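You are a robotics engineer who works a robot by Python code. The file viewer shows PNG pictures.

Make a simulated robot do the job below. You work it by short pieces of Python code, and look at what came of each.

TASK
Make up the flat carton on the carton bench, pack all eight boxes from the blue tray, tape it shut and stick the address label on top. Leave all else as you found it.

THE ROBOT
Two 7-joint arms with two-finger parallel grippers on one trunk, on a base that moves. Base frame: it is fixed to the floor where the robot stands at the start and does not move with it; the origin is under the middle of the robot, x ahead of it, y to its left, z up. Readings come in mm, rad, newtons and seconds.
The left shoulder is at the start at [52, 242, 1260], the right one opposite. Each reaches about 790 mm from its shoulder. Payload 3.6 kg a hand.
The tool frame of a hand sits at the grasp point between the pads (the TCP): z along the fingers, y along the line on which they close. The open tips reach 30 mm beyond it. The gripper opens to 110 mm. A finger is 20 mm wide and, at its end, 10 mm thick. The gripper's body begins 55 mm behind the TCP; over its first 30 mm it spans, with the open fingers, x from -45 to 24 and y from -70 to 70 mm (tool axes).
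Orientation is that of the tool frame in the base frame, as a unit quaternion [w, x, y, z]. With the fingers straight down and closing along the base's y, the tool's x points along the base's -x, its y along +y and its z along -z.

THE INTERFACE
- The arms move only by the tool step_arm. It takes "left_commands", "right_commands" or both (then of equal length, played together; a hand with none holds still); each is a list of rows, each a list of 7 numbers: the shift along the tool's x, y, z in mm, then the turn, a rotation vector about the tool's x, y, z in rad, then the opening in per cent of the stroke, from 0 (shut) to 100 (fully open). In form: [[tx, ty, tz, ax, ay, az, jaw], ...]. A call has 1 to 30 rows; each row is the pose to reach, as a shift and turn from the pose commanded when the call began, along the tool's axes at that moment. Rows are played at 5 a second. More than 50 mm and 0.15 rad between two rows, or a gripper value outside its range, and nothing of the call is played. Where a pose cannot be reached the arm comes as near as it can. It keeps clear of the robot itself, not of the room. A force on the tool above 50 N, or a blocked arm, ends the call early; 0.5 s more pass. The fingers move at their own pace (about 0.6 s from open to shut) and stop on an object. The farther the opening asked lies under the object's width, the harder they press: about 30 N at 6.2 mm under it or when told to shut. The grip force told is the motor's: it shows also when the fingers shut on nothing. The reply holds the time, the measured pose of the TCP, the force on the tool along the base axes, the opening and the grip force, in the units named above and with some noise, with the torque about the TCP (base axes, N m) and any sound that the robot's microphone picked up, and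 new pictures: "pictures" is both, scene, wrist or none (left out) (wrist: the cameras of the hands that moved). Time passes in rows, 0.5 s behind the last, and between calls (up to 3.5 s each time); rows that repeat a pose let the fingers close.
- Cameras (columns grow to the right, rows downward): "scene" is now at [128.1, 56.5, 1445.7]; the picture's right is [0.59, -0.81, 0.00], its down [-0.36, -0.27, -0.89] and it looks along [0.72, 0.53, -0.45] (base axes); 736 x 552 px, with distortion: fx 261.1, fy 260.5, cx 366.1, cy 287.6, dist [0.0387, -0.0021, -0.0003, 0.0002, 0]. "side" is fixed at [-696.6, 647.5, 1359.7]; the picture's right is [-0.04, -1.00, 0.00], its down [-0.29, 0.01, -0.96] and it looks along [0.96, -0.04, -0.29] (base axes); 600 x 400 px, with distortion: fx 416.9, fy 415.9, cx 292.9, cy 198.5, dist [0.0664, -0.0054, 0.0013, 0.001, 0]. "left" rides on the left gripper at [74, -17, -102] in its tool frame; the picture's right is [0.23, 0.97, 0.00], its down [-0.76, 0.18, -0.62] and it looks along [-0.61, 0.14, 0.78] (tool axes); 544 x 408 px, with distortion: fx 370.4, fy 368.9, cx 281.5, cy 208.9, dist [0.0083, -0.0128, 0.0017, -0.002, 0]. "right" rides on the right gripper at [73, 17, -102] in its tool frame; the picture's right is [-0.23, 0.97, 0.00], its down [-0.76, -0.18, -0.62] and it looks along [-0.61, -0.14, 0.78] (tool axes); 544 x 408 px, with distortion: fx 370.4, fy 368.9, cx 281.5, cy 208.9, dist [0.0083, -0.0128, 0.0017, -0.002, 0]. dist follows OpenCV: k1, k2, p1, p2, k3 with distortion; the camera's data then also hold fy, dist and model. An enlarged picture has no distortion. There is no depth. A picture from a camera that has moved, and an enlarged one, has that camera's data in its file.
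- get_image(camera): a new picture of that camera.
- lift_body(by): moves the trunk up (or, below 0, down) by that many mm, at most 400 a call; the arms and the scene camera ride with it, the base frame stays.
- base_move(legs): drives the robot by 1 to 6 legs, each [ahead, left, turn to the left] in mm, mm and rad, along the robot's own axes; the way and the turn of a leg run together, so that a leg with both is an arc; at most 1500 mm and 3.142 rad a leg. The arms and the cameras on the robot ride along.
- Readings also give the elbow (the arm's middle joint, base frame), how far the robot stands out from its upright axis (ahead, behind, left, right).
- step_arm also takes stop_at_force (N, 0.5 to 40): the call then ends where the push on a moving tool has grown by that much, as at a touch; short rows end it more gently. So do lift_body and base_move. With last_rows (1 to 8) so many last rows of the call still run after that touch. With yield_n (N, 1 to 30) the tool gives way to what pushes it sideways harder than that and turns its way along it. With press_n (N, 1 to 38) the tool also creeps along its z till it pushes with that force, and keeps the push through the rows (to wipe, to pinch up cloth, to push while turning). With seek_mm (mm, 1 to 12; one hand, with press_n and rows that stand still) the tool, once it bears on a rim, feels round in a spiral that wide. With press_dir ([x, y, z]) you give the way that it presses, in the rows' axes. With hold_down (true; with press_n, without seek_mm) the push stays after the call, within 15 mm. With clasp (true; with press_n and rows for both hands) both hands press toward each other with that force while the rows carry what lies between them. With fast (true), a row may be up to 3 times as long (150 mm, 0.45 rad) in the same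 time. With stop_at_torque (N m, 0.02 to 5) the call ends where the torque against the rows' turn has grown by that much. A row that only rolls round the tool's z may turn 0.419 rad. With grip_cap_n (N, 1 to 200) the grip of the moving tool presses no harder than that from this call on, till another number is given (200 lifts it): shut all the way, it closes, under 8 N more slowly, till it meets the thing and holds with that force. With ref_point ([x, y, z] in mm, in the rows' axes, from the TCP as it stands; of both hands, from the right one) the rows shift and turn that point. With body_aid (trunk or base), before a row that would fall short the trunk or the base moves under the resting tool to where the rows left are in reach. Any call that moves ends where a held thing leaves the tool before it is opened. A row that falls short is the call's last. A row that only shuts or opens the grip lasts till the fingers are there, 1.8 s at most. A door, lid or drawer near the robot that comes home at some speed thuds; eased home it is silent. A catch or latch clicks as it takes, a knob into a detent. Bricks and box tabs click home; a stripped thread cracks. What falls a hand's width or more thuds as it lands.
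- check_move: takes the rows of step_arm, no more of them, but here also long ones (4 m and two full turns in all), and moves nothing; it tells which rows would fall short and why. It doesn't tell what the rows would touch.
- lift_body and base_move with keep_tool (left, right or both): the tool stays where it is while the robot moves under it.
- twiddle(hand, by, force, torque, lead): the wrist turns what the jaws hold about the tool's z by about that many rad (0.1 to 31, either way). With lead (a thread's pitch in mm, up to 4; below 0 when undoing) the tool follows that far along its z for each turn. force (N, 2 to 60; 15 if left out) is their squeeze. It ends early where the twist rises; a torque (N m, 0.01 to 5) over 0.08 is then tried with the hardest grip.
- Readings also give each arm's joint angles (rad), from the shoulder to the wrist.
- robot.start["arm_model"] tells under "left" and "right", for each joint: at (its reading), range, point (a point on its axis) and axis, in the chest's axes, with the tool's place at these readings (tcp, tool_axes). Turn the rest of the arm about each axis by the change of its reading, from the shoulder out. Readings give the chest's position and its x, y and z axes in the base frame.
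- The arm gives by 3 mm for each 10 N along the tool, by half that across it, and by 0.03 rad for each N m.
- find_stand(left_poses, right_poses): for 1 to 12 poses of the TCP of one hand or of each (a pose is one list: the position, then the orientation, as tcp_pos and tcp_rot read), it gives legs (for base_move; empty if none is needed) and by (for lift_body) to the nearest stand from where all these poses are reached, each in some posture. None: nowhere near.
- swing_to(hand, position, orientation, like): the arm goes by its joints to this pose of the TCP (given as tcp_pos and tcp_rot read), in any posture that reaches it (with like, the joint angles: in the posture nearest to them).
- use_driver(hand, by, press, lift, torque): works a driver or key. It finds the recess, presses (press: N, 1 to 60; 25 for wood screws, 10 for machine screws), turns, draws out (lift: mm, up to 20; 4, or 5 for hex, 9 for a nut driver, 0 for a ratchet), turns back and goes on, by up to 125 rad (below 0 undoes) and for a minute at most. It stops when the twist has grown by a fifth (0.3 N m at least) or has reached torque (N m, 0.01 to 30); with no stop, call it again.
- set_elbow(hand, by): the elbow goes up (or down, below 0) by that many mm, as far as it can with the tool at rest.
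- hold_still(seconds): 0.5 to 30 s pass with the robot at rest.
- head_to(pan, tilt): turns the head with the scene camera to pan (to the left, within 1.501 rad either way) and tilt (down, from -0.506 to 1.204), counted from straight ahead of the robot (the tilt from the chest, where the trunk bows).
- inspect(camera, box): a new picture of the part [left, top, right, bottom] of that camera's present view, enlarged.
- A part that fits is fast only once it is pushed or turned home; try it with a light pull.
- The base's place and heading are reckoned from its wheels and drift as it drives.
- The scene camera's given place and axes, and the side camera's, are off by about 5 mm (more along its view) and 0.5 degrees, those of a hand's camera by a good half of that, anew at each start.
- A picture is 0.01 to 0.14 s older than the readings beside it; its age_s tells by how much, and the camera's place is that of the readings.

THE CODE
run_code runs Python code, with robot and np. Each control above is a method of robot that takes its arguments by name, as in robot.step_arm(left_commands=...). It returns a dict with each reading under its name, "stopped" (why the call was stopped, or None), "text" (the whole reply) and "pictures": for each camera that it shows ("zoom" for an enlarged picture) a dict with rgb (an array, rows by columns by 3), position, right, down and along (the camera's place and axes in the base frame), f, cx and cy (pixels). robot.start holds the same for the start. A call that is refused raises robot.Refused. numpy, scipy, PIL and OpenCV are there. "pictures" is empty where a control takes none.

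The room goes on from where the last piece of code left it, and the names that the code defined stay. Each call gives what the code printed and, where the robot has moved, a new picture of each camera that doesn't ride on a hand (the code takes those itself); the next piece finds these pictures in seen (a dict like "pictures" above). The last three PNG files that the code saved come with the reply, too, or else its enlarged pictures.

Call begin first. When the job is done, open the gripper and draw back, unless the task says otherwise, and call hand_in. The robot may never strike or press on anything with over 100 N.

Request:
begin()

```text
The code runs in /workdir/runs/start0.
time_s: 0.0
left_tcp_pos: [322.4, 456.8, 1184.9]
left_tcp_rot: [0.0, 0.0, 1.0, 0.0]
left_ft_force: [0.1, 0.0, 0.5]
left_torque: [0.0, 0.0, 0.01]
left_finger_gap: 110.0
left_gripper_force: 0.2
left_joint angles: [-0.201, 1.531, 0.716, 2.042, 2.787, -2.581, 1.534]
left_elbow: [75.6, 555.4, 1258.8]
right_tcp_pos: [346.8, 27.3, 1333.9]
right_tcp_rot: [-0.001, 0.001, 1.0, 0.0]
right_ft_force: [-0.4, 0.3, 0.3]
right_torque: [0.04, 0.0, 0.01]
right_finger_gap: 109.8
right_gripper_force: 0.1
right_joint angles: [2.429, 0.12, -1.62, 1.501, -1.497, 2.053, -2.433]
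right_elbow: [276.4, -247.9, 1476.2]
trunk travel left (down, up): [-375.0, 388.0]
robot x, y, heading: [3.3, 0.8, 0.0]
stands out: [406.0, 318.0, 618.0, 310.0]
chest position: [33.4, 0.7, 1262.4]
chest axes: [[0.996, 0.0, -0.089], [0.0, 1.0, -0.0002], [0.089, 0.0002, 0.996]]
head pan, tilt: [0.634, 0.464]
at 0 s; pictures: scene, side
```

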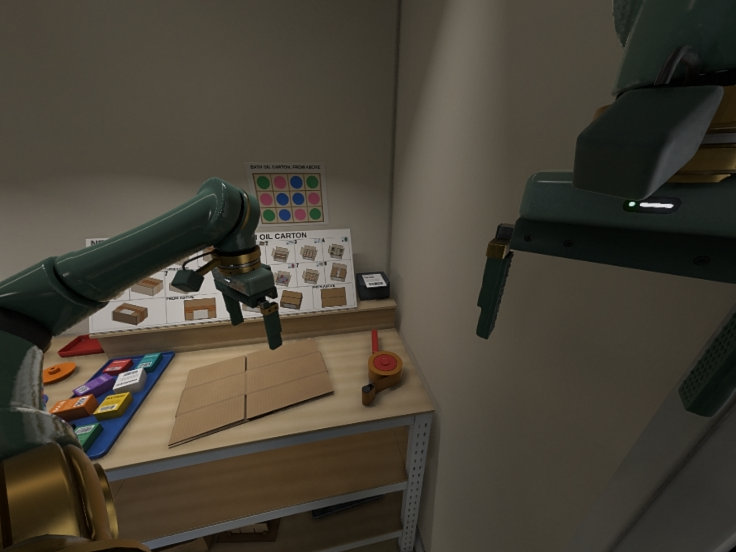

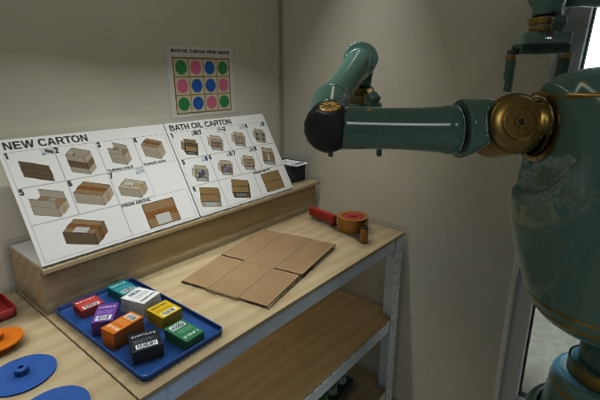

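```python
import json
print({k:v for k,v in robot.start.items() if k not in ('pictures','text')})
from PIL import Image
def save(p,name): Image.fromarray(p['rgb']).save(name)
r=robot.inspect(camera='side',box=[0,120,200,270]); save(r['pictures']['zoom'],'a.png')
r=robot.inspect(camera='side',box=[160,230,420,400]); save(r['pictures']['zoom'],'b.png')
r=robot.inspect(camera='side',box=[40,260,240,400]); save(r['pictures']['zoom'],'c.png')
print(r['text']); print({k:v for k,v in r['pictures']['zoom'].items() if k!='rgb'}, r['pictures']['zoom']['rgb'].shape)
```

```text
{'stopped': None, 'time_s': 0.0, 'left_tcp_pos': [322.4, 456.8, 1184.9], 'left_tcp_rot': [0.0, 0.0, 1.0, 0.0], 'left_ft_force': [0.1, 0.0, 0.5], 'left_torque': [0.0, 0.0, 0.01], 'left_finger_gap': 110.0, 'left_gripper_force': 0.2, 'left_joint angles': [-0.201, 1.531, 0.716, 2.042, 2.787, -2.581, 1.534], 'left_elbow': [75.6, 555.4, 1258.8], 'right_tcp_pos': [346.8, 27.3, 1333.9], 'right_tcp_rot': [-0.001, 0.001, 1.0, 0.0], 'right_ft_force': [-0.4, 0.3, 0.3], 'right_torque': [0.04, 0.0, 0.01], 'right_finger_gap': 109.8, 'right_gripper_force': 0.1, 'right_joint angles': [2.429, 0.12, -1.62, 1.501, -1.497, 2.053, -2.433], 'right_elbow': [276.4, -247.9, 1476.2], 'trunk travel left (down, up)': [-375.0, 388.0], 'robot x, y, heading': [3.3, 0.8, 0.0], 'stands out': [406.0, 318.0, 618.0, 310.0], 'chest position': [33.4, 0.7, 1262.4], 'chest axes': [[0.996, 0.0, -0.089], [0.0, 1.0, -0.0002], [0.089, 0.0002, 0.996]], 'head pan, tilt': [0.634, 0.464], 'arm_model': {'left': {'at': [-0.20036, 1.53065, 0.71541, 2.04256, 2.78729, -2.58221, 1.53467], 'range': [[-1.15192, 2.96706], [-0.40143, 2.56563], [-2.56563, 2.56563], [0.03491, 2.51327], [-2.86234, 2.86234], [-2.86234, 2.86234], [-3.00197, 3.00197]], 'point': [[19.5, 173.4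, 0.3], [19.5, 241.4, 0.3], [18.8, 334.9, -3.4], [42.4, 553.9, 2.4], [125.5, 540.5, 50.0], [277.9, 456.2, 139.4], [282.8, 456.2, 84.6]], 'axis': [[0.0, -1.0, -0.0002], [0.9801, 0.0001, -0.1987], [0.008, -0.9992, 0.0392], [0.493, -0.0301, -0.8695], [-0.7786, 0.4308, -0.4564], [-0.9065, -0.031, 0.4212], [-0.089, -0.0002, 0.996]], 'slides': [False, False, False, False, False, False, False], 'tcp': [294.8, 456.2, -49.9], 'tool_axes': [[-0.996, 0.0004, -0.089], [0.0003, 1.0, 0.0002], [0.089, 0.0002, -0.996]]}, 'right': {'at': [2.43037, 0.12043, -1.61932, 1.50011, -1.49837, 2.05251, -2.43264], 'range': [[-1.15192, 2.96706], [-0.40143, 2.56563], [-2.56563, 2.56563], [0.03491, 2.51327], [-2.86234, 2.86234], [-2.86234, 2.86234], [-3.00197, 3.00197]], 'point': [[19.5, -174.0, 0.2], [19.5, -242.0, 0.2], [80.2, -253.3, 70.6], [225.0, -250.6, 236.6], [258.4, -165.8, 268.7], [289.8, 26.2, 290.8], [294.6, 26.3, 236.0]], 'axis': [[0.0, -1.0, -0.0002], [0.7578, 0.0002, -0.6525], [0.6478, -0.1203, 0.7522], [-0.7531, 0.048, 0.6562], [0.1605, 0.9806, 0.1125], [-0.518, 0.6576, -0.547], [0.0874, 0.0008, -0.9962]], 'slides': [False, False, False, False, False, False, False], 'tcp': [306.4, 26.4, 101.5], 'tool_axes': [[-0.9962, -0.0002, -0.0874], [-0.0003, 1.0, 0.0008], [0.0874, 0.0008, -0.9962]]}}}
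2.86 times; it has an f, cx and cy of its own
{'position': array([-696.6,  647.5, 1359.7]), 'right': array([-0.04  , -0.9992,  0.    ]), 'down': array([-0.2889,  0.0116, -0.9573]), 'along': array([ 0.9565, -0.0383, -0.2891]), 'f': 1191.3, 'cx': 727.8, 'cy': -171.6, 'age_s': 0.024} (396, 600, 3)
at 0 s; pictures: a.png, b.png, c.png
```

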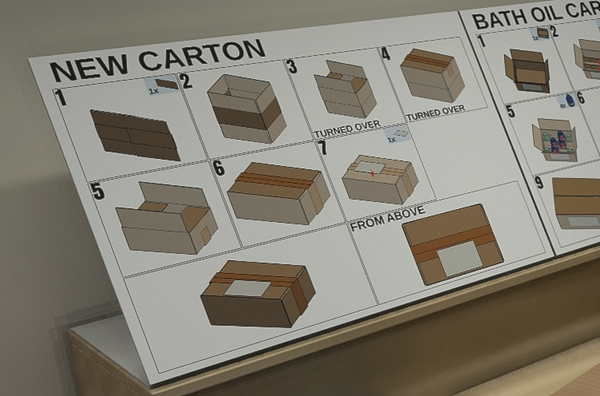

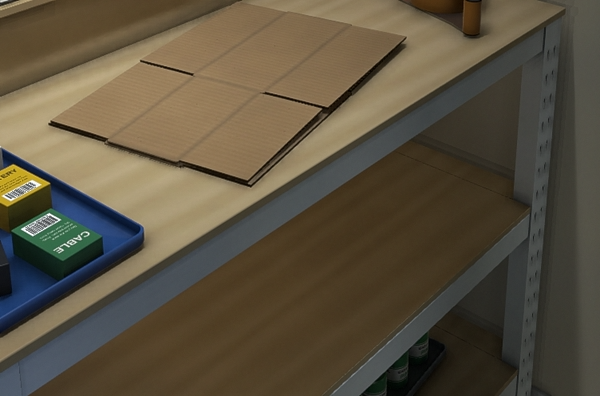

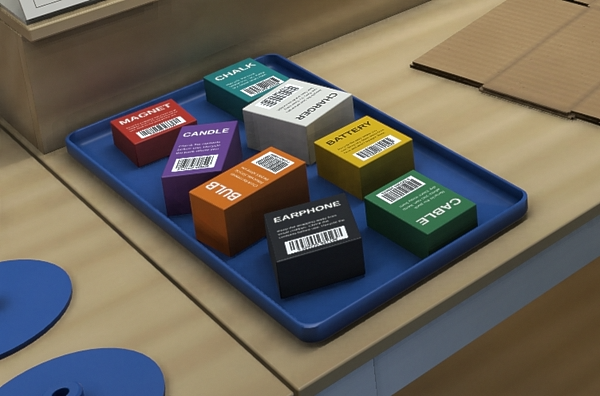

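```python
r=robot.inspect(camera='side',box=[10,135,100,195]); save(r['pictures']['zoom'],'a.png')
r=robot.inspect(camera='side',box=[85,125,175,185]); save(r['pictures']['zoom'],'b.png')
r=robot.inspect(camera='side',box=[20,170,180,260]); save(r['pictures']['zoom'],'c.png')
```

```text
at 0 s; pictures: a.png, b.png, c.png
```

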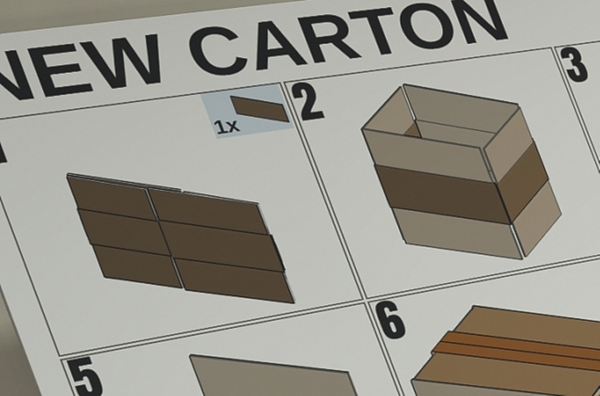

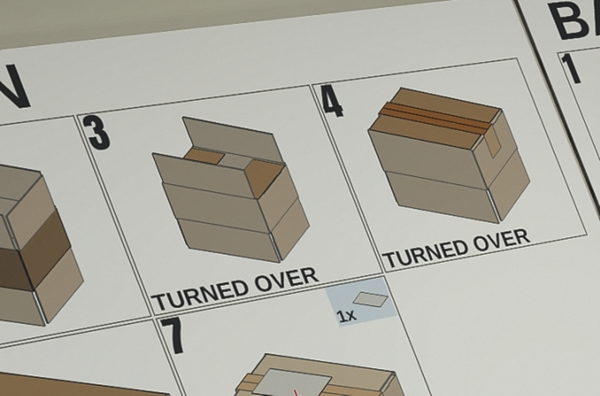

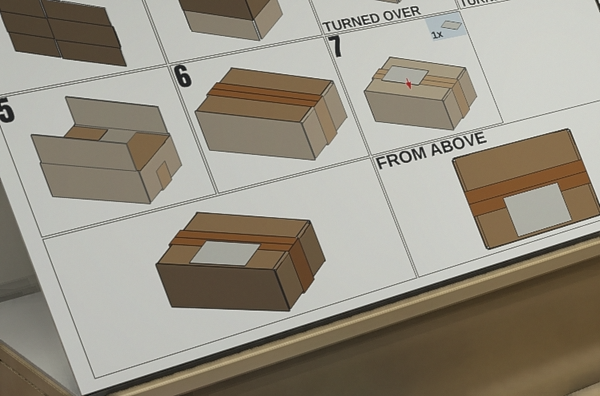

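```python
r=robot.inspect(camera='side',box=[295,190,385,255]); save(r['pictures']['zoom'],'a.png')
r=robot.inspect(camera='scene',box=[330,315,450,415]); save(r['pictures']['zoom'],'b.png')
r=robot.inspect(camera='scene',box=[320,245,420,320]); save(r['pictures']['zoom'],'c.png')
```

```text
at 0 s; pictures: a.png, b.png, c.png
```

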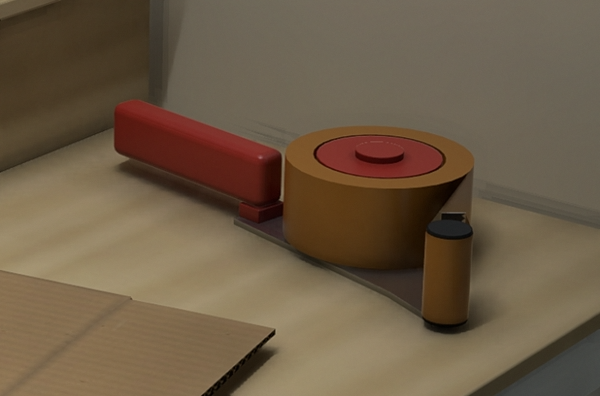

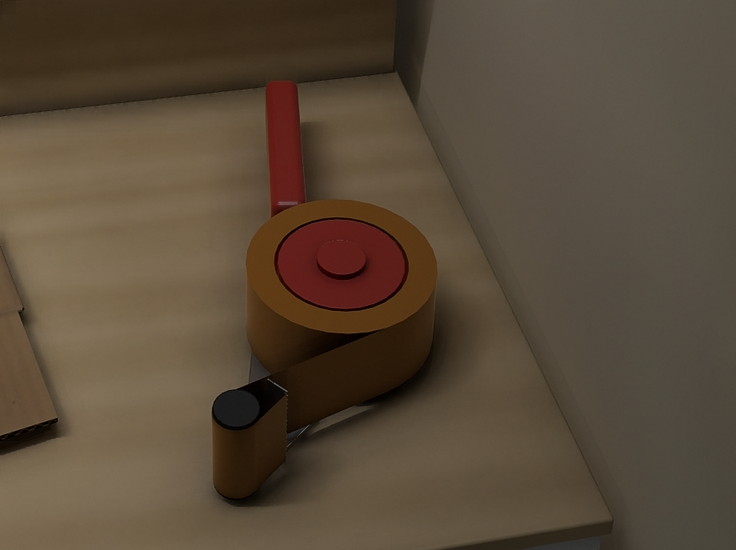

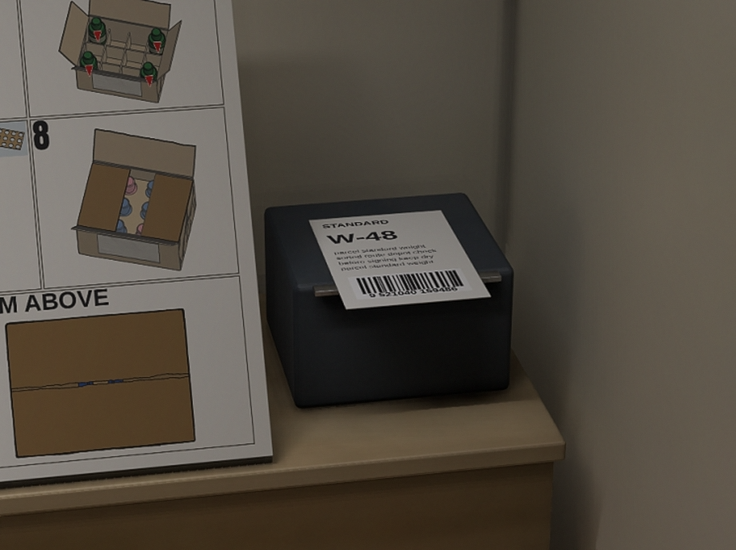

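```python
import cv2
from scipy.spatial.transform import Rotation as Rot
np.set_printoptions(precision=2,suppress=True,linewidth=150)
print({k:{a:b for a,b in v.items() if a!='rgb'} for k,v in robot.start['pictures'].items()})
def ray(p,u,v):
    if 'dist' in p and p['dist'] is not None:
        K=np.array([[p['f'],0,p['cx']],[0,p.get('fy',p['f']),p['cy']],[0,0,1.]])
        x,y=cv2.undistortPoints(np.array([[[u,v]]],float),K,np.array(p['dist'],float))[0,0]
    else:
        x,y=(u-p['cx'])/p['f'],(v-p['cy'])/p['f']
    d=x*np.array(p['right'])+y*np.array(p['down'])+np.array(p['along'])
    return np.array(p['position'],float),d/np.linalg.norm(d)
def hit(p,u,v,z):
    o,d=ray(p,u,v); return o+d*(z-o[2])/d[2]
def hitp(p,u,v,n,p0):
    o,d=ray(p,u,v); n=np.array(n,float); return o+d*((np.array(p0)-o)@n)/(d@n)
def tri(*obs):
    A=np.zeros((3,3));b=np.zeros(3);rs=[]
    for p,u,v in obs:
        o,d=ray(p,u,v);M=np.eye(3)-np.outer(d,d);A+=M;b+=M@o;rs.append((o,M))
    X=np.linalg.solve(A,b)
    return X,[round(float(np.linalg.norm(M@(X-o))),1) for o,M in rs]
def proj(p,X):
    X=np.atleast_2d(np.array(X,float))-np.array(p['position'])
    c=np.stack([X@np.array(p['right']),X@np.array(p['down']),X@np.array(p['along'])],1)
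    K=np.array([[p['f'],0,p['cx']],[0,p.get('fy',p['f']),p['cy']],[0,0,1.]])
    d=np.array(p.get('dist',[0,0,0,0,0]),float)
    return cv2.projectPoints(c,np.zeros(3),np.zeros(3),K,d)[0][:,0]
S0=robot.start['pictures']['scene'];D0=robot.start['pictures']['side']
for n,a,b in [('bench corner front right',(434,409),(405,231)),('carton fr',(333,392),(335,245)),('carton fl',(169,446),(267,308)),('carton bl',(189,370),(181,282)),('carton br',(316,339),(264,229)),('roll top',(385,362),(352,215)),('label',(373,280),(294,162))]:
    print(n,tri((S0,*a),(D0,*b)))
```

```text
{'scene': {'position': array([ 128.1,   56.5, 1445.7]), 'right': array([ 0.59, -0.81,  0.  ]), 'down': array([-0.36, -0.27, -0.89]), 'along': array([ 0.72,  0.53, -0.45]), 'f': 261.1, 'cx': 366.1, 'cy': 287.6, 'fy': 260.5, 'dist': array([ 0.04, -0.  , -0.  ,  0.  ,  0.  ]), 'model': 'radial', 'age_s': 0.034}, 'right': {'position': array([ 272.7,   45.6, 1437.9]), 'right': array([0.23, 0.97, 0.  ]), 'down': array([ 0.76, -0.18,  0.62]), 'along': array([ 0.61, -0.14, -0.78]), 'f': 370.4, 'cx': 281.5, 'cy': 208.9, 'fy': 368.9, 'dist': array([ 0.01, -0.01,  0.  , -0.  ,  0.  ]), 'model': 'radial', 'age_s': 0.027}, 'left': {'position': array([ 248.6,  439.7, 1287.2]), 'right': array([-0.23,  0.97, -0.  ]), 'down': array([0.76, 0.18, 0.62]), 'along': array([ 0.61,  0.14, -0.78]), 'f': 370.4, 'cx': 281.5, 'cy': 208.9, 'fy': 368.9, 'dist': array([ 0.01, -0.01,  0.  , -0.  ,  0.  ]), 'model': 'radial', 'age_s': 0.044}, 'side': {'position': array([-696.6,  647.5, 1359.7]), 'right': array([-0.04, -1.  ,  0.  ]), 'down': array([-0.29,  0.01, -0.96]), 'along': array([ 0.96, -0.04, -0.29]), 'f': 416.9, 'cx': 292.9, 'cy': 198.5, 'fy': 415.9, 'dist': array([ 0.07, -0.01,  0.  ,  0.  ,  0.  ]), 'model': 'radial', 'age_s': 0.024}}
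bench corner front right (array([637.07, 203.37, 831.24]), [5.1, 5.1])
carton fr (array([514.66, 462.26, 833.92]), [5.7, 5.7])
carton fl (array([176.4 , 672.47, 824.48]), [2.0, 2.0])
carton bl (array([313.11, 902.08, 824.74]), [2.5, 2.5])
carton br (array([663.99, 689.23, 831.28]), [8.2, 8.2])
roll top (array([667.52, 382.49, 879.27]), [6.9, 6.9])
label (array([ 880.81,  577.88, 1025.45]), [5.1, 5.1])
at 0 s; pictures: none, as the robot has not moved
```

```python
def ortho(p,z,x0,x1,y0,y1,s=1.0,F=None,grid=50,name=None):
    # picture: columns -> frame x, rows -> -frame y ; F=(origin xy, angle)
    xs=np.arange(x0,x1,1/s);ys=np.arange(y1,y0,-1/s)
    X,Y=np.meshgrid(xs,ys)
    P=np.stack([X.ravel(),Y.ravel(),np.full(X.size,z)],1)
    if F is not None: P=F(P)
    Q=P-np.array(p['position'])
    c=np.stack([Q@np.array(p['right']),Q@np.array(p['down']),Q@np.array(p['along'])],1)
    x=c[:,0]/c[:,2];y=c[:,1]/c[:,2]
    d=np.array(p.get('dist',[0,0,0,0,0]),float);r2=x*x+y*y
    k=1+d[0]*r2+d[1]*r2**2+d[4]*r2**3
    xd=x*k+2*d[2]*x*y+d[3]*(r2+2*x*x);yd=y*k+d[2]*(r2+2*y*y)+2*d[3]*x*y
    u=xd*p['f']+p['cx'];v=yd*p.get('fy',p['f'])+p['cy']
    u[(c[:,2]<0)|(r2>6)]=-10
    im=cv2.remap(p['rgb'],u.reshape(X.shape).astype(np.float32),v.reshape(X.shape).astype(np.float32),cv2.INTER_CUBIC)
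    im=np.ascontiguousarray(im)
    if grid:
        ov=im.copy()
        for gx in np.arange(np.ceil(x0/grid)*grid,x1,grid):
            cv2.line(ov,(int(round((gx-x0)*s)),0),(int(round((gx-x0)*s)),im.shape[0]),(0,255,255),1)
        for gy in np.arange(np.ceil(y0/grid)*grid,y1,grid):
            cv2.line(ov,(0,int(round((y1-gy)*s))),(im.shape[1],int(round((y1-gy)*s))),(0,255,255),1)
        im=cv2.addWeighted(ov,0.3,im,0.7,0)
        for gx in np.arange(np.ceil(x0/grid)*grid,x1,grid):
            cv2.putText(im,str(int(gx)),(int((gx-x0)*s)+2,12),0,0.35,(255,255,0),1)
        for gy in np.arange(np.ceil(y0/grid)*grid,y1,grid):
            cv2.putText(im,str(int(gy)),(0,int((y1-gy)*s)-2),0,0.35,(255,255,0),1)
    if name: Image.fromarray(im).save(name)
    return im
ortho(S0,828,-300,1100,0,1300,0.7,grid=100,name='a.png')
ortho(D0,828,-300,1100,0,1300,0.7,grid=100,name='b.png')
for uv in [(434,409),(105,471),(395,329),(110,358)]: print(hit(S0,*uv,828))
for uv in [(405,231),(140,398),(315,208),(50,316)]: print(hit(D0,*uv,828))
```

```text
[635.19 199.8  828.  ]
[ 76.72 716.2  828.  ]
[891.09 473.41 828.  ]
[ 186.87 1165.51  828.  ]
[654.53 202.04 828.  ]
[-94.29 882.3  828.  ]
[924.02 491.93 828.  ]
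[ 169.43 1160.63  828.  ]
at 0 s; pictures: a.png, b.png
```

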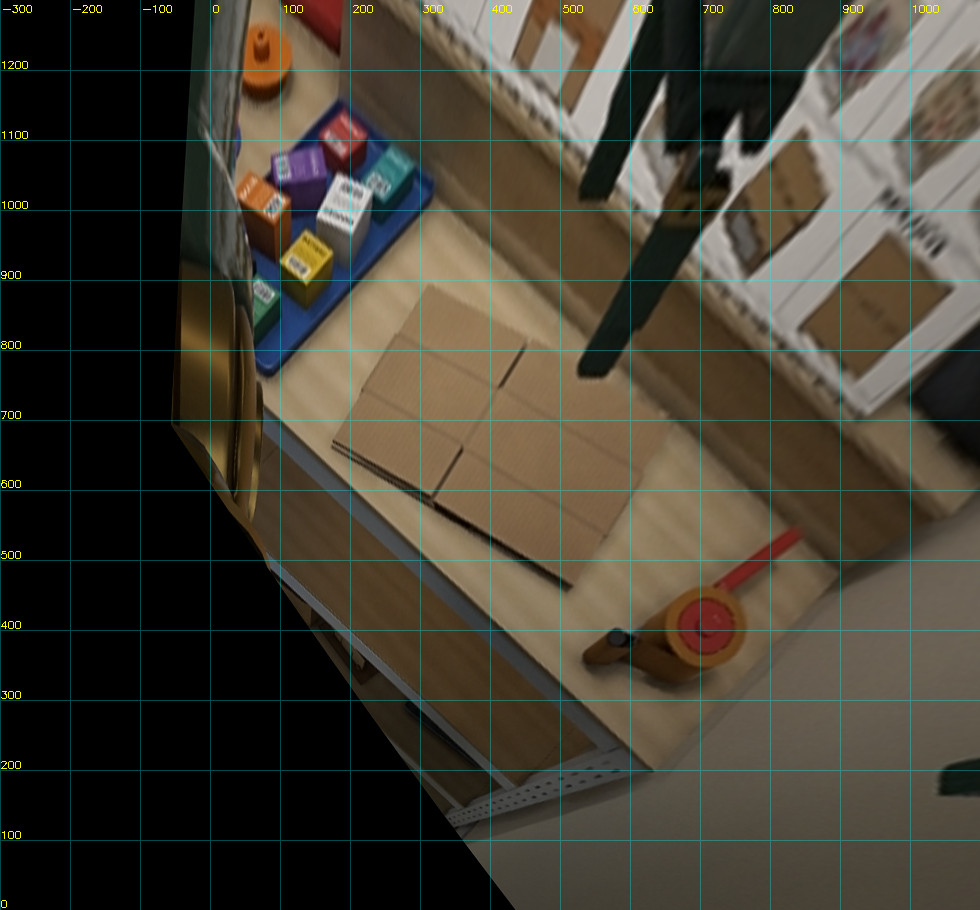

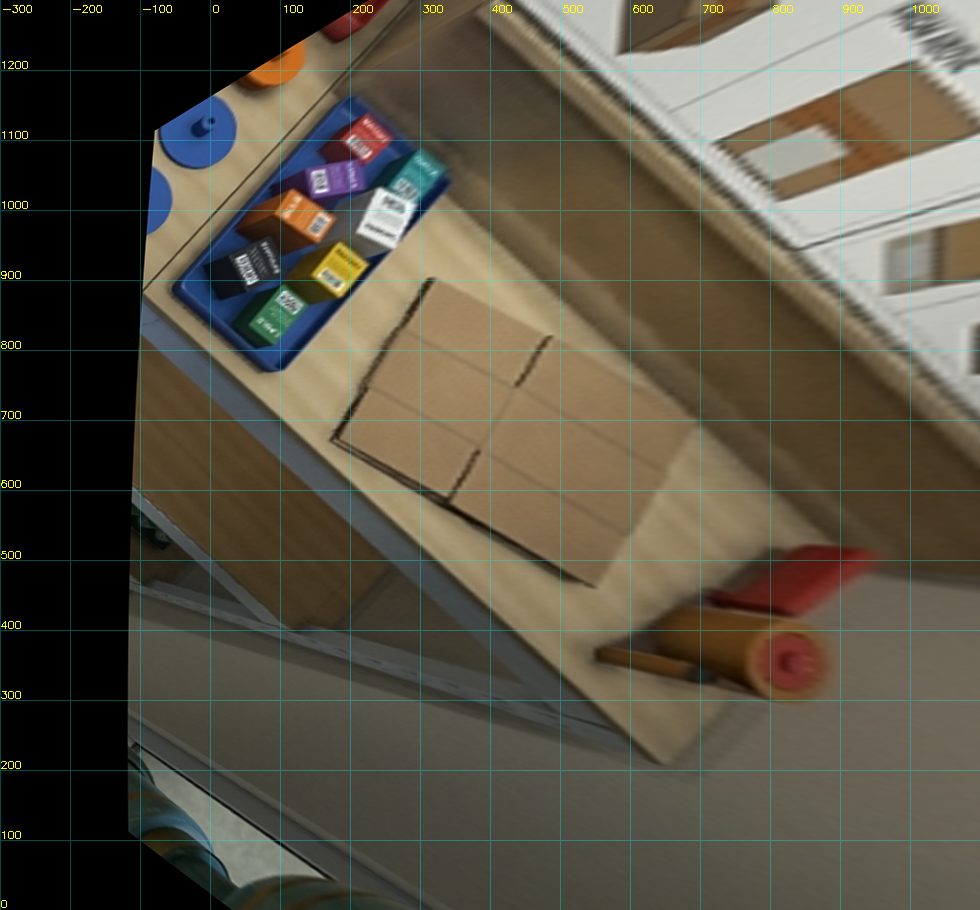

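```python
ims=[]
for pan,tilt in [(-0.6,0.7),(-1.45,0.7),(1.45,0.8)]:
    r=robot.head_to(pan=pan,tilt=tilt); ims.append(r['pictures']['scene'])
for p,n in zip(ims,'abc'): save(p,n+'.png')
```

```text
at 6 s; pictures: scene, side, a.png, b.png, c.png
```

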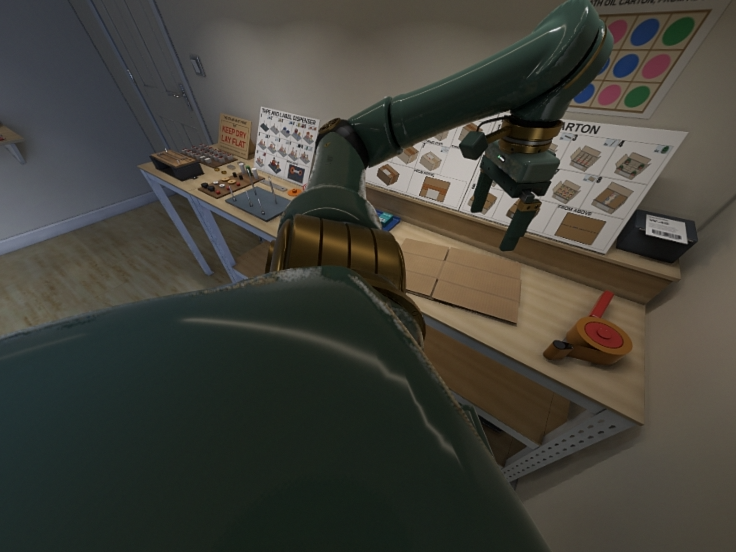

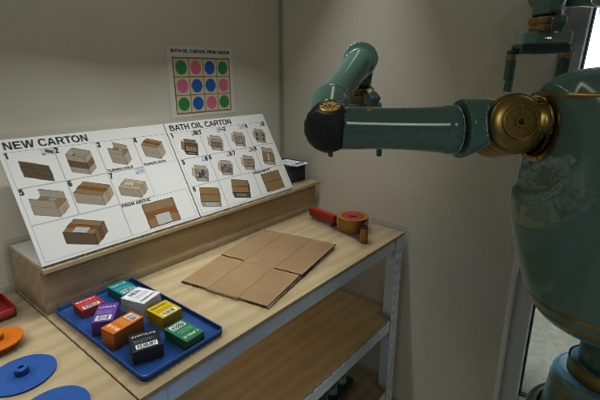

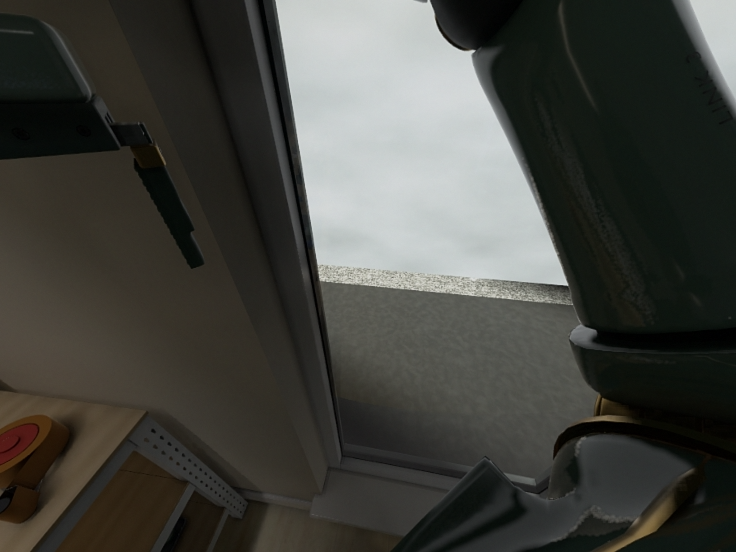

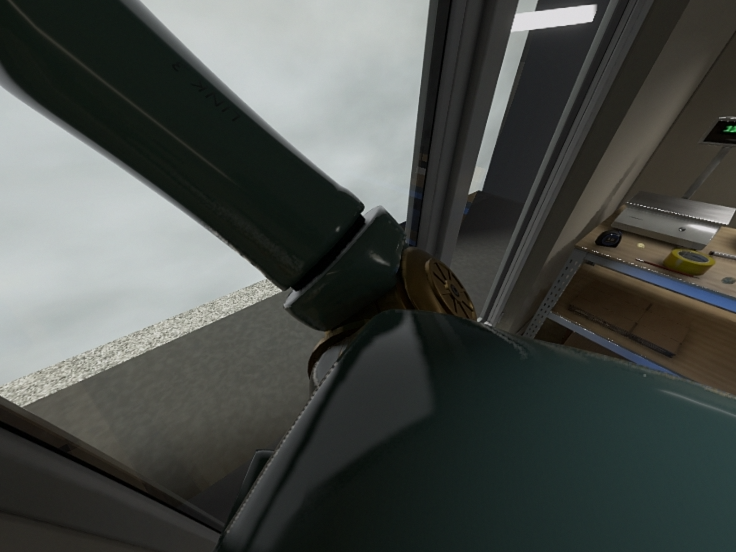

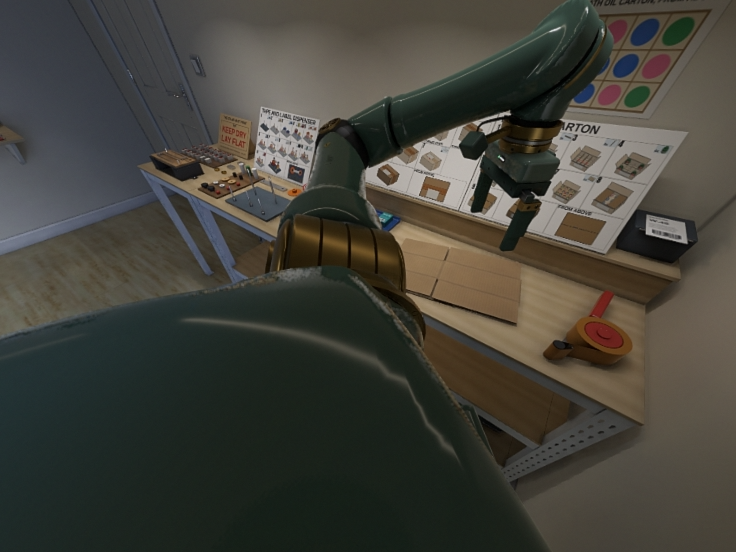

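```python
r=robot.base_move(legs=[[-150,140,0],[0,0,0.824]])
print(r['text'])
r=robot.head_to(pan=0,tilt=0.8)
```

```text
time_s: 10.7
left_tcp_pos: [-259.8, 691.0, 1184.8]
left_tcp_rot: [0.0, -0.395, 0.919, 0.0]
left_ft_force: [0.2, 0.4, -0.6]
left_torque: [-0.02, -0.01, -0.02]
left_finger_gap: 110.0
left_gripper_force: 0.1
left_joint angles: [-0.201, 1.531, 0.716, 2.044, 2.787, -2.581, 1.536]
left_elbow: [-499.1, 580.4, 1256.7]
right_tcp_pos: [67.7, 414.8, 1335.7]
right_tcp_rot: [0.0, -0.396, 0.918, -0.001]
right_ft_force: [0.3, 0.0, 0.1]
right_torque: [0.05, 0.02, 0.0]
right_finger_gap: 109.8
right_gripper_force: 0.0
right_joint angles: [2.431, 0.12, -1.62, 1.499, -1.497, 2.054, -2.435]
right_elbow: [221.2, 172.0, 1478.2]
trunk travel left (down, up): [-375.0, 388.0]
robot x, y, heading: [-153.8, 144.4, 0.81]
stands out: [406.0, 323.0, 618.0, 310.0]
chest position: [-129.2, 166.8, 1261.3]
chest axes: [[0.6864, 0.7218, -0.0891], [-0.7247, 0.6891, 0.0], [0.0614, 0.0646, 0.996]]
head pan, tilt: [1.45, 0.801]
at 13 s; pictures: scene, side
```

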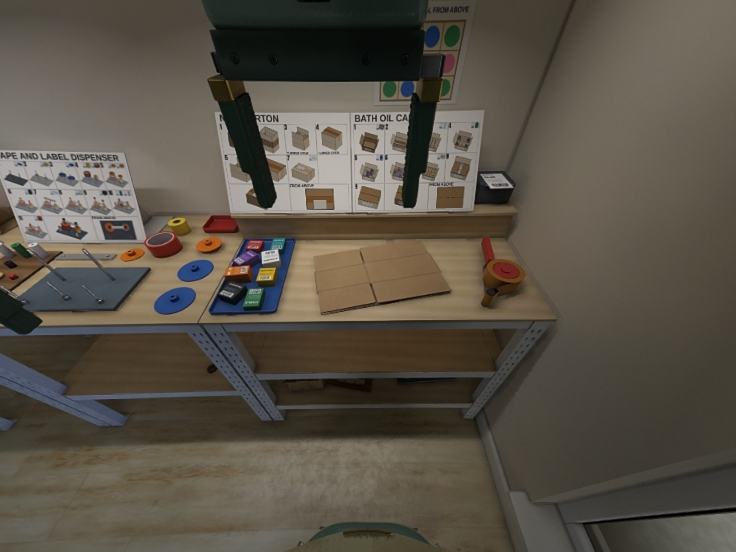

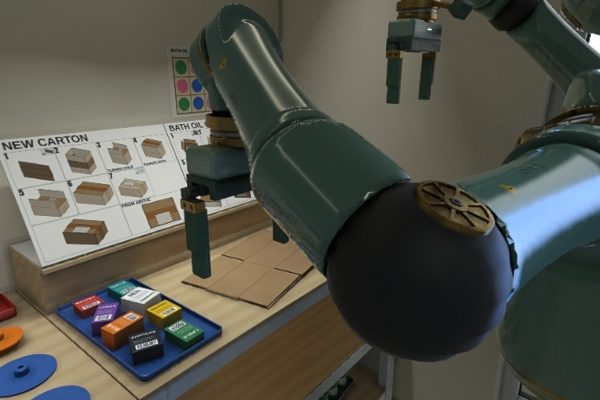

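```python
BA=0.824; BO=np.array([635.,202.,0.])
RB=Rot.from_euler('z',BA).as_matrix()
def b2w(P): return np.array(P,float)@RB.T+BO
def w2b(P): return (np.array(P,float)-BO)@RB
def q2R(q): return Rot.from_quat([q[1],q[2],q[3],q[0]]).as_matrix()
def R2q(R):
    q=Rot.from_matrix(R).as_quat(); return [float(q[3]),float(q[0]),float(q[1]),float(q[2])]
def camB(p):
    c=dict(p); c['position']=w2b(p['position'])
    for k in ('right','down','along'): c[k]=np.array(p[k],float)@RB
    return c
def unit(v): v=np.array(v,float); return v/np.linalg.norm(v)
def ori(z,y=None,x=None):
    z=unit(z)
    if y is not None:
        y=np.array(y,float); y=unit(y-z*(y@z)); x=np.cross(y,z)
    else:
        x=np.array(x,float); x=unit(x-z*(x@z)); y=np.cross(z,x)
    return np.stack([x,y,z],1)
def Rx(a): return Rot.from_euler('x',a,degrees=True).as_matrix()
def Ry(a): return Rot.from_euler('y',a,degrees=True).as_matrix()
def Rz(a): return Rot.from_euler('z',a,degrees=True).as_matrix()
DOWN=ori([0,0,-1],y=[0,1,0])
ST={'r':r}
def upd(r): ST['r']=r; return r
def pose(h):
    r=ST['r']; return w2b(r[h+'_tcp_pos']), RB.T@q2R(r[h+'_tcp_rot'])
def force(h): return np.array(ST['r'][h+'_ft_force'])@RB
def torque(h): return np.array(ST['r'][h+'_torque'])@RB
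def basepos():
    b=ST['r']['robot x, y, heading']; p=w2b([b[0],b[1],0]); return np.array([p[0],p[1],b[2]-BA])
def show(hs=('left','right')):
    r=ST['r']
    if r.get('stopped'): print('STOPPED:',r['stopped'])
    for h in hs:
        p,R=pose(h)
        print(h[0].upper(),'p',p.round(1),'z',R[:,2].round(2),'y',R[:,1].round(2),'F',force(h).round(1),'T',torque(h).round(2),'gap',r[h+'_finger_gap'],'gf',r[h+'_gripper_force'],'elb',w2b(r[h+'_elbow']).round(0),'q',np.round(r[h+'_joint angles'],2))
    known=('time_s','left_','right_','trunk travel','robot x','stands out','chest ','head pan')
    ex=[l for l in r['text'].split('\n') if not l.startswith(known)]
    if ex: print(' | '.join(ex))
AM=robot.start['arm_model']
def fk(h,q):
    m=AM[h]; R=np.eye(3);t=np.zeros(3);pts=[];axs=[]
    for i in range(7):
        a=unit(m['axis'][i]);p=np.array(m['point'][i])
        pts.append(R@p+t);axs.append(R@a)
        Ri=Rot.from_rotvec(a*(q[i]-m['at'][i])).as_matrix()
        t=R@(p-Ri@p)+t;R=R@Ri
    return R@np.array(m['tcp'])+t,R@np.array(m['tool_axes']).T,np.array(pts),np.array(axs)
def chest():
    r=ST['r']; return w2b(r['chest position']), RB.T@np.array(r['chest axes']).T
def fkB(h,q,ch=None):
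    c,C=ch if ch is not None else chest(); p,R,pts,axs=fk(h,q)
    return C@p+c,C@R,pts@C.T+c,axs@C.T
def ik(h,p,R,q0,ch=None,it=100):
    q=np.array(q0,float);lim=np.array(AM[h]['range'])
    for _ in range(it):
        pp,RR,pts,axs=fkB(h,q,ch)
        e=np.r_[(p-pp)/200,Rot.from_matrix(R@RR.T).as_rotvec()]
        if np.linalg.norm(e)<2e-3: break
        J=np.vstack([np.cross(axs,pp-pts).T/200,axs.T])
        dq=J.T@np.linalg.solve(J@J.T+0.003*np.eye(6),e)
        dq*=min(1,0.3/np.abs(dq).max())
        q=np.clip(q+dq,lim[:,0]+0.03,lim[:,1]-0.03)
    return q,np.linalg.norm(e),pts
def iks(h,p,R,n=40,ch=None,seed=0):
    rng=np.random.default_rng(seed);lim=np.array(AM[h]['range']);out=[]
    for i in range(n):
        q,e,pts=ik(h,np.array(p,float),R,rng.uniform(lim[:,0],lim[:,1]),ch,60)
        if e<5e-3: out.append((float(np.minimum(q-lim[:,0],lim[:,1]-q).min()),q,pts))
    out.sort(key=lambda a:-a[0]); return out
show(); print(basepos())
for h in ('left','right'): print(fkB(h,ST['r'][h+'_joint angles'])[0])
S1=camB(seen['scene'])
def orthoB(p,z,X0,X1,Y0,Y1,s=1.0,grid=50,name=None):
    # up in picture = +X, left = +Y ; labels: columns show -Y, rows X
    return ortho(p,z,-Y1,-Y0,X0,X1,s,F=lambda P:np.stack([P[:,1],-P[:,0],P[:,2]],1),grid=grid,name=name)
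orthoB(S1,828,-100,500,-100,1100,0.9,name='a.png')
```

```text
L p [-248.7  988.8 1184.7] z [ 0.  0. -1.] y [0.01 1.   0.  ] F [-0.5 -0.6  0. ] T [ 0.03  0.01 -0.02] gap 110.0 gf 0.1 elb [-493. 1089. 1257.] q [-0.2   1.53  0.72  2.04  2.79 -2.58  1.54]
R p [-229.3  560.9 1335.7] z [ 0.  0. -1.] y [0.01 1.   0.  ] F [-0.9  0.8 -0.5] T [0.   0.01 0.02] gap 109.8 gf 0.1 elb [-303.  283. 1478.] q [ 2.43  0.12 -1.62  1.5  -1.5   2.05 -2.44]
[-578.1   539.75   -0.01]
[-249.24  989.09 1185.35]
[-230.66  559.   1335.29]
at 13 s; pictures: a.png
```

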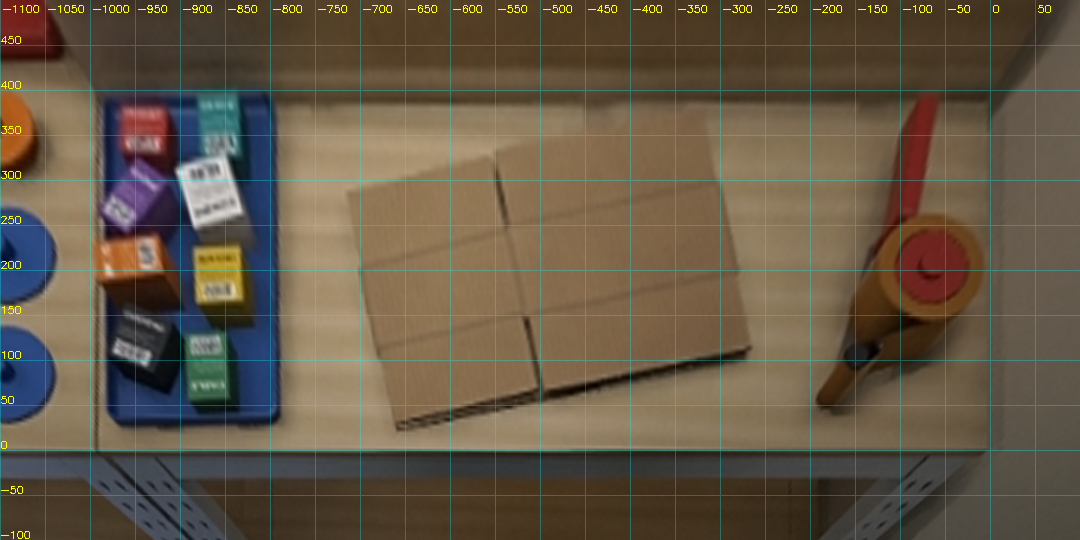

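```python
CMD={};JAW={'left':100,'right':100}
def cmdpose(h,track=None):
    if h in CMD and (track or (track is None and np.linalg.norm(force(h))>6)): return CMD[h]
    return pose(h)
def interp(a,b,n):
    rv=Rot.from_matrix(b[1]@a[1].T).as_rotvec()
    return [(a[0]+(b[0]-a[0])*k/n,Rot.from_rotvec(rv*k/n).as_matrix()@a[1],a[2]+(b[2]-a[2])*k/n) for k in range(1,n+1)]
def nrows(a,b,v,w):
    return max(1,int(np.ceil(np.linalg.norm(b[0]-a[0])/v-1e-6)),int(np.ceil(Rot.from_matrix(b[1]@a[1].T).magnitude()/w-1e-6)))
def torows(base,ps):
    return [[*map(float,base[1].T@(p-base[0])),*map(float,Rot.from_matrix(base[1].T@R).as_rotvec()),float(np.clip(j,0,100))] for p,R,j in ps]
def build(wps,v,w,track):
    # wps: {hand:[(p,R,jaw),...]} equal lengths ; None keeps the value
    cur={h:(*cmdpose(h,track),JAW[h]) for h in wps};base={h:cur[h][:2] for h in wps};out={h:[] for h in wps}
    for k in range(len(next(iter(wps.values())))):
        nx={}
        for h in wps:
            t=list(wps[h][k])+[None]*3
            nx[h]=(cur[h][0] if t[0] is None else np.array(t[0],float),cur[h][1] if t[1] is None else t[1],cur[h][2] if t[2] is None else t[2])
        n=max(nrows(cur[h],nx[h],v,w) for h in wps)
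        for h in wps: out[h]+=interp(cur[h],nx[h],n)
        cur=nx
    return base,out
def play(wps,v=30,w=0.12,track=None,quiet=False,hold=0,**kw):
    base,out=build(wps,v,w,track)
    for h in out: out[h]+=[out[h][-1]]*hold
    N=len(next(iter(out.values())))
    for s in range(0,N,30):
        a={h+'_commands':torows(base[h],out[h][s:s+30]) for h in out}
        r=upd(robot.step_arm(**a,**kw));bad=False
        for h in out:
            t=out[h][s:s+30][-1];JAW[h]=t[2];m=pose(h)
            err=np.linalg.norm(m[0]-t[0])
            if r['stopped'] or err>20 or any(k in kw for k in('press_n','yield_n')):
                CMD[h]=m;bad=bad or bool(r['stopped']) or (err>20 and not any(k in kw for k in('press_n','yield_n')))
            else: CMD[h]=(t[0],t[1])
            base[h]=CMD[h]
        if bad: break
    if not quiet or r['stopped']: show(tuple(out))
    return r
def mv(h,p=None,R=None,jaw=None,**kw): return play({h:[(p,R,jaw)]},**kw)
def rel(h,d,jaw=None,**kw): return mv(h,cmdpose(h,kw.get('track'))[0]+np.array(d,float),None,jaw,**kw)
def grip(h,mm,hold=3,**kw):
    p,R=cmdpose(h,kw.get('track'));j=mm/1.1
    r=upd(robot.step_arm(**{h+'_commands':[[0,0,0,0,0,0,float(j)]]*hold},**{k:v for k,v in kw.items() if k not in('track','quiet')}));JAW[h]=j
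    if not kw.get('quiet'): show((h,))
    return r
def chk(wps,v=45,w=0.14):
    base,out=build(wps,v,w,None)
    N=len(next(iter(out.values())));idx=np.unique(np.linspace(0,N-1,min(N,30)).round().astype(int))
    r=robot.check_move(**{h+'_commands':torows(base[h],[out[h][i] for i in idx]) for h in out});print(r['text'])
def swing(h,p,R,like=None):
    a=dict(hand=h,position=[float(x) for x in b2w(p)],orientation=R2q(RB@R))
    if like is not None: a['like']=[float(x) for x in like]
    r=upd(robot.swing_to(**a));CMD.pop(h,None);show((h,));return r
def pic(c,name=None):
    p=camB(robot.get_image(camera=c)['pictures'][c])
    if name: save(p,name)
    return p
def zoom(c,box,name=None):
    p=camB(robot.inspect(camera=c,box=[int(round(x)) for x in box])['pictures']['zoom'])
    if name: save(p,name)
    return p
def zoomat(c,P,half,name=None):
    p=pic(c);u,v=proj(p,P)[0];H,W=p['rgb'].shape[:2];hw=half;hh=half*H/W
    u=np.clip(u,hw,W-hw);v=np.clip(v,hh,H-hh)
    return zoom(c,[u-hw,v-hh,u+hw,v+hh],name)
def drive(X=None,Y=None,th=0.0,**kw):
    b=basepos();d=np.array([(X if X is not None else b[0])-b[0],(Y if Y is not None else b[1])-b[1]])
    c,s=np.cos(b[2]),np.sin(b[2]);legs=[]
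    if np.linalg.norm(d)>1: legs.append([float(c*d[0]+s*d[1]),float(-s*d[0]+c*d[1]),0.])
    if th is not None and abs(th-b[2])>0.02: legs.append([0.,0.,float(th-b[2])])
    r=upd(robot.base_move(legs=legs,**kw));CMD.clear();print('base',basepos(),r['stopped']);return r
def lift(by,**kw):
    r=upd(robot.lift_body(by=by,**kw));CMD.clear();print('chest',chest()[0],r['stopped']);return r
ch=(chest()[0]+[180,0,0],chest()[1])
for h,P in (('right',[100,350,1000]),('left',[100,700,1000])):
    for m,q,pts in iks(h,P,DOWN,60,ch)[:14]: print(h,round(m,2),q,pts[3].round(0))
```

```text
right 0.85 [ 1.56  0.63 -1.65  1.61  2.01 -1.73  1.51] [ -84.  130. 1230.]
right 0.79 [ 1.65  0.62 -1.77  1.61  2.04 -1.63  1.47] [ -81.  133. 1251.]
right 0.46 [ 1.07  0.51 -0.92  1.61  1.96 -2.41  1.75] [-105.  160. 1116.]
right 0.44 [ 1.06  0.5  -0.91  1.61  1.96 -2.43  1.76] [-106.  162. 1113.]
right 0.32 [ 1.96  0.5  -2.25  1.61  2.19 -1.23  1.28] [ -73.  163. 1327.]
right 0.25 [ 1.47  0.63 -1.53  1.61 -2.3   1.83 -2.75] [ -87.  130. 1211.]
right 0.23 [ 2.01  0.45 -2.34  1.61  2.24 -1.15  1.23] [ -72.  173. 1341.]
right 0.23 [ 2.02  0.45 -2.34  1.61  2.24 -1.15  1.22] [ -72.  173. 1342.]
right 0.18 [ 2.04  0.43 -2.39  1.61 -1.47  1.11 -2.55] [ -72.  179. 1349.]
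right 0.15 [ 1.35  0.62 -1.34  1.61 -2.48  1.98 -2.85] [ -92.  133. 1183.]
right 0.11 [ 1.3   0.61 -1.28  1.61 -2.54  2.04 -2.89] [ -94.  135. 1173.]
right 0.09 [ 2.09  0.38 -2.47  1.61 -1.36  1.03 -2.56] [ -71.  193. 1362.]
right 0.08 [ 2.09  0.37 -2.48  1.61 -1.35  1.02 -2.56] [ -71.  194. 1364.]
right 0.03 [ 1.23  0.59 -1.17  1.61 -2.67  2.14 -2.97] [ -97.  141. 1155.]
left 0.85 [ 1.56  0.62 -1.65  1.63  2.01 -1.73  1.57] [ -70.  931. 1230.]
left 0.79 [ 1.65  0.61 -1.77  1.63  2.03 -1.63  1.53] [ -67.  928. 1251.]
left 0.45 [ 1.07  0.49 -0.93  1.63  1.97 -2.42  1.82] [ -93.  902. 1114.]
left 0.44 [ 1.06  0.49 -0.93  1.63  1.97 -2.42  1.82] [ -94.  901. 1114.]
left 0.32 [ 1.96  0.48 -2.24  1.63  2.18 -1.23  1.34] [ -61.  898. 1328.]
left 0.32 [ 1.48  0.62 -1.54  1.63 -2.3   1.82 -2.69] [ -73.  931. 1212.]
left 0.23 [ 2.02  0.44 -2.34  1.63  2.23 -1.15  1.28] [ -60.  887. 1343.]
left 0.23 [ 2.02  0.43 -2.34  1.63  2.23 -1.14  1.28] [ -60.  886. 1343.]
left 0.19 [ 1.33  0.6  -1.32  1.63 -2.51  2.01 -2.81] [ -79.  927. 1178.]
left 0.16 [ 2.06  0.4  -2.41  1.63 -1.45  1.08 -2.49] [ -60.  877. 1354.]
left 0.15 [ 1.28  0.59 -1.26  1.63 -2.58  2.07 -2.85] [ -81.  925. 1167.]
left 0.1 [ 2.09  0.36 -2.47  1.63 -1.37  1.03 -2.5 ] [ -60.  867. 1364.]
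left 0.09 [ 2.09  0.36 -2.47  1.63 -1.36  1.02 -2.5 ] [ -60.  866. 1365.]
left 0.03 [ 1.18  0.55 -1.11  1.63 -2.76  2.22 -2.97] [ -86.  917. 1143.]
at 13 s; pictures: none, as the robot has not moved
```

```python
QN=[1.56,0.63,-1.65,1.61,2.01,-1.73,1.54]
swing('right',[-110,400,1100],DOWN,QN)
swing('left',[-110,720,1100],DOWN,QN)
drive(-400,540)
r=upd(robot.head_to(pan=0,tilt=0.85)); show()
PL=pic('left','a.png');PR=pic('right','b.png')
```

```text
R p [-109.5  399.4 1100.3] z [-0.  0. -1.] y [0. 1. 0.] F [ 0.7  0.5 -0.2] T [ 0.02  0.03 -0.01] gap 109.8 gf 0.1 elb [-254.  148. 1297.] q [ 1.81  0.57 -1.66  1.74  2.29 -1.86  1.74]
L p [-109.2  719.8 1099.6] z [-0. -0. -1.] y [ 0.  1. -0.] F [ 0.9  0.8 -0.2] T [-0.02  0.02  0.04] gap 110.0 gf 0.0 elb [-269.  963. 1290.] q [ 1.8   0.73 -1.64  1.81  2.29 -1.9   1.7 ]
base [-395.92  536.82   -0.01] None
L p [  73.2  720.4 1099.2] z [-0. -0. -1.] y [ 0.  1. -0.] F [ 0.   0.4 -0.2] T [ 0.02 -0.01  0.  ] gap 110.0 gf 0.2 elb [ -86.  964. 1289.] q [ 1.8   0.73 -1.64  1.81  2.29 -1.9   1.7 ]
R p [  74.4  400.4 1099.3] z [-0.    0.01 -1.  ] y [0.   1.   0.01] F [-0.2  0.1 -0.4] T [-0.01  0.02  0.02] gap 109.8 gf 0.1 elb [ -71.  148. 1287.] q [ 1.79  0.57 -1.64  1.74  2.28 -1.89  1.76]
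at 26 s; pictures: scene, side, a.png, b.png
```

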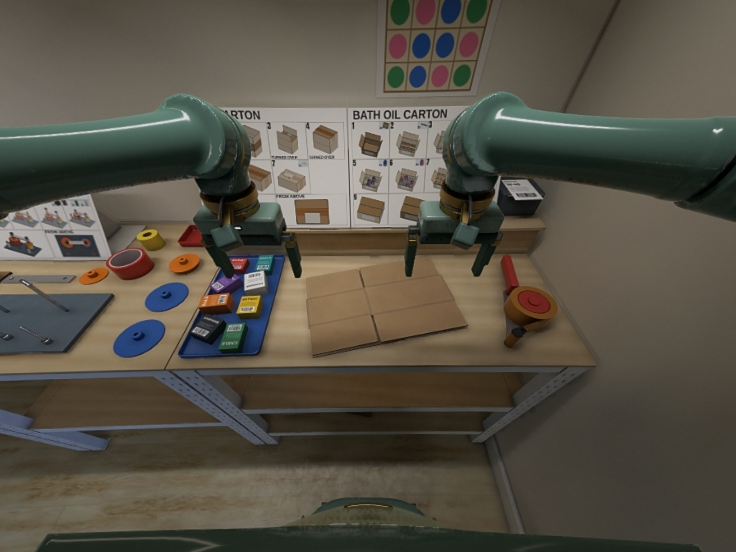

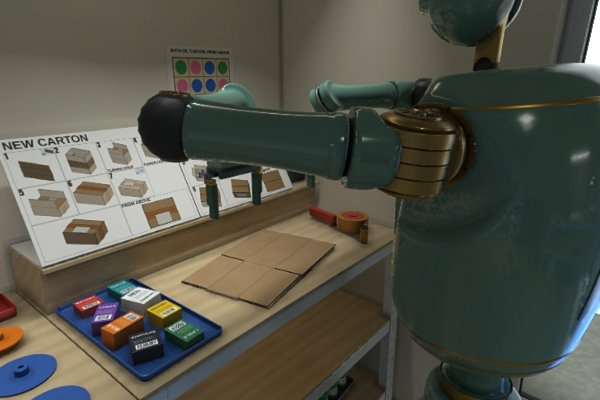

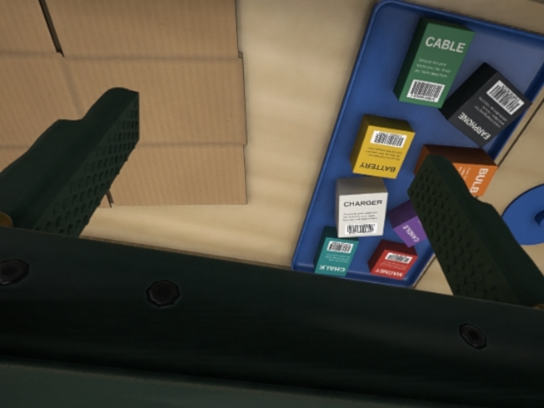

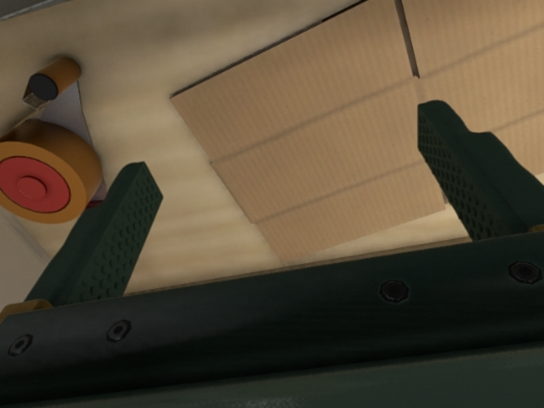

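```python
def flip(p):
    c=dict(p);H,W=p['rgb'].shape[:2]
    c['rgb']=np.ascontiguousarray(p['rgb'][::-1,::-1]);c['right']=-np.array(p['right']);c['down']=-np.array(p['down'])
    c['cx']=W-1-p['cx'];c['cy']=H-1-p['cy']
    if 'dist' in p: d=np.array(p['dist'],float).copy();d[2:4]*=-1;c['dist']=d
    return c
def pic(c,name=None):
    p=camB(robot.get_image(camera=c)['pictures'][c])
    if c in('left','right'): p=flip(p)
    if name: save(p,name)
    return p
def zoom(c,box,name=None):
    if c in('left','right'): box=[544-box[2],408-box[3],544-box[0],408-box[1]]
    p=camB(robot.inspect(camera=c,box=[int(round(x)) for x in box])['pictures']['zoom'])
    if c in('left','right'): p=flip(p)
    if name: save(p,name)
    return p
def big(p,name,k=2,gain=1.0):
    im=cv2.resize(p['rgb'],None,fx=k,fy=k,interpolation=cv2.INTER_CUBIC)
    if gain!=1: im=(255*(im/255.)**(1/gain)).astype(np.uint8)
    Image.fromarray(im).save(name)
RT=Ry(-35)@DOWN; print(RT[:,2])
play({'right':[([-40,470,1000],RT),([-50,470,890],RT)]})
P1=pic('right');big(P1,'a.png')
Z1=zoomat('right',[65,500,830],70,'b.png')
Z2=zoomat('right',[110,300,830],70,'c.png')
```

```text
[ 0.57  0.   -0.82]
R p [-50.8 468.6 890.8] z [ 0.58 -0.   -0.82] y [ 0.  1. -0.] F [-0.3  0.2  0.1] T [ 0.04  0.01 -0.03] gap 109.8 gf 0.0 elb [ -71.  207. 1129.] q [ 1.27  0.36 -2.03  2.18  1.   -1.97  2.68]
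right joints allow a turn about the tool's z of: [1.92, -6.109]
at 29 s; pictures: scene, side, a.png, b.png, c.png
```

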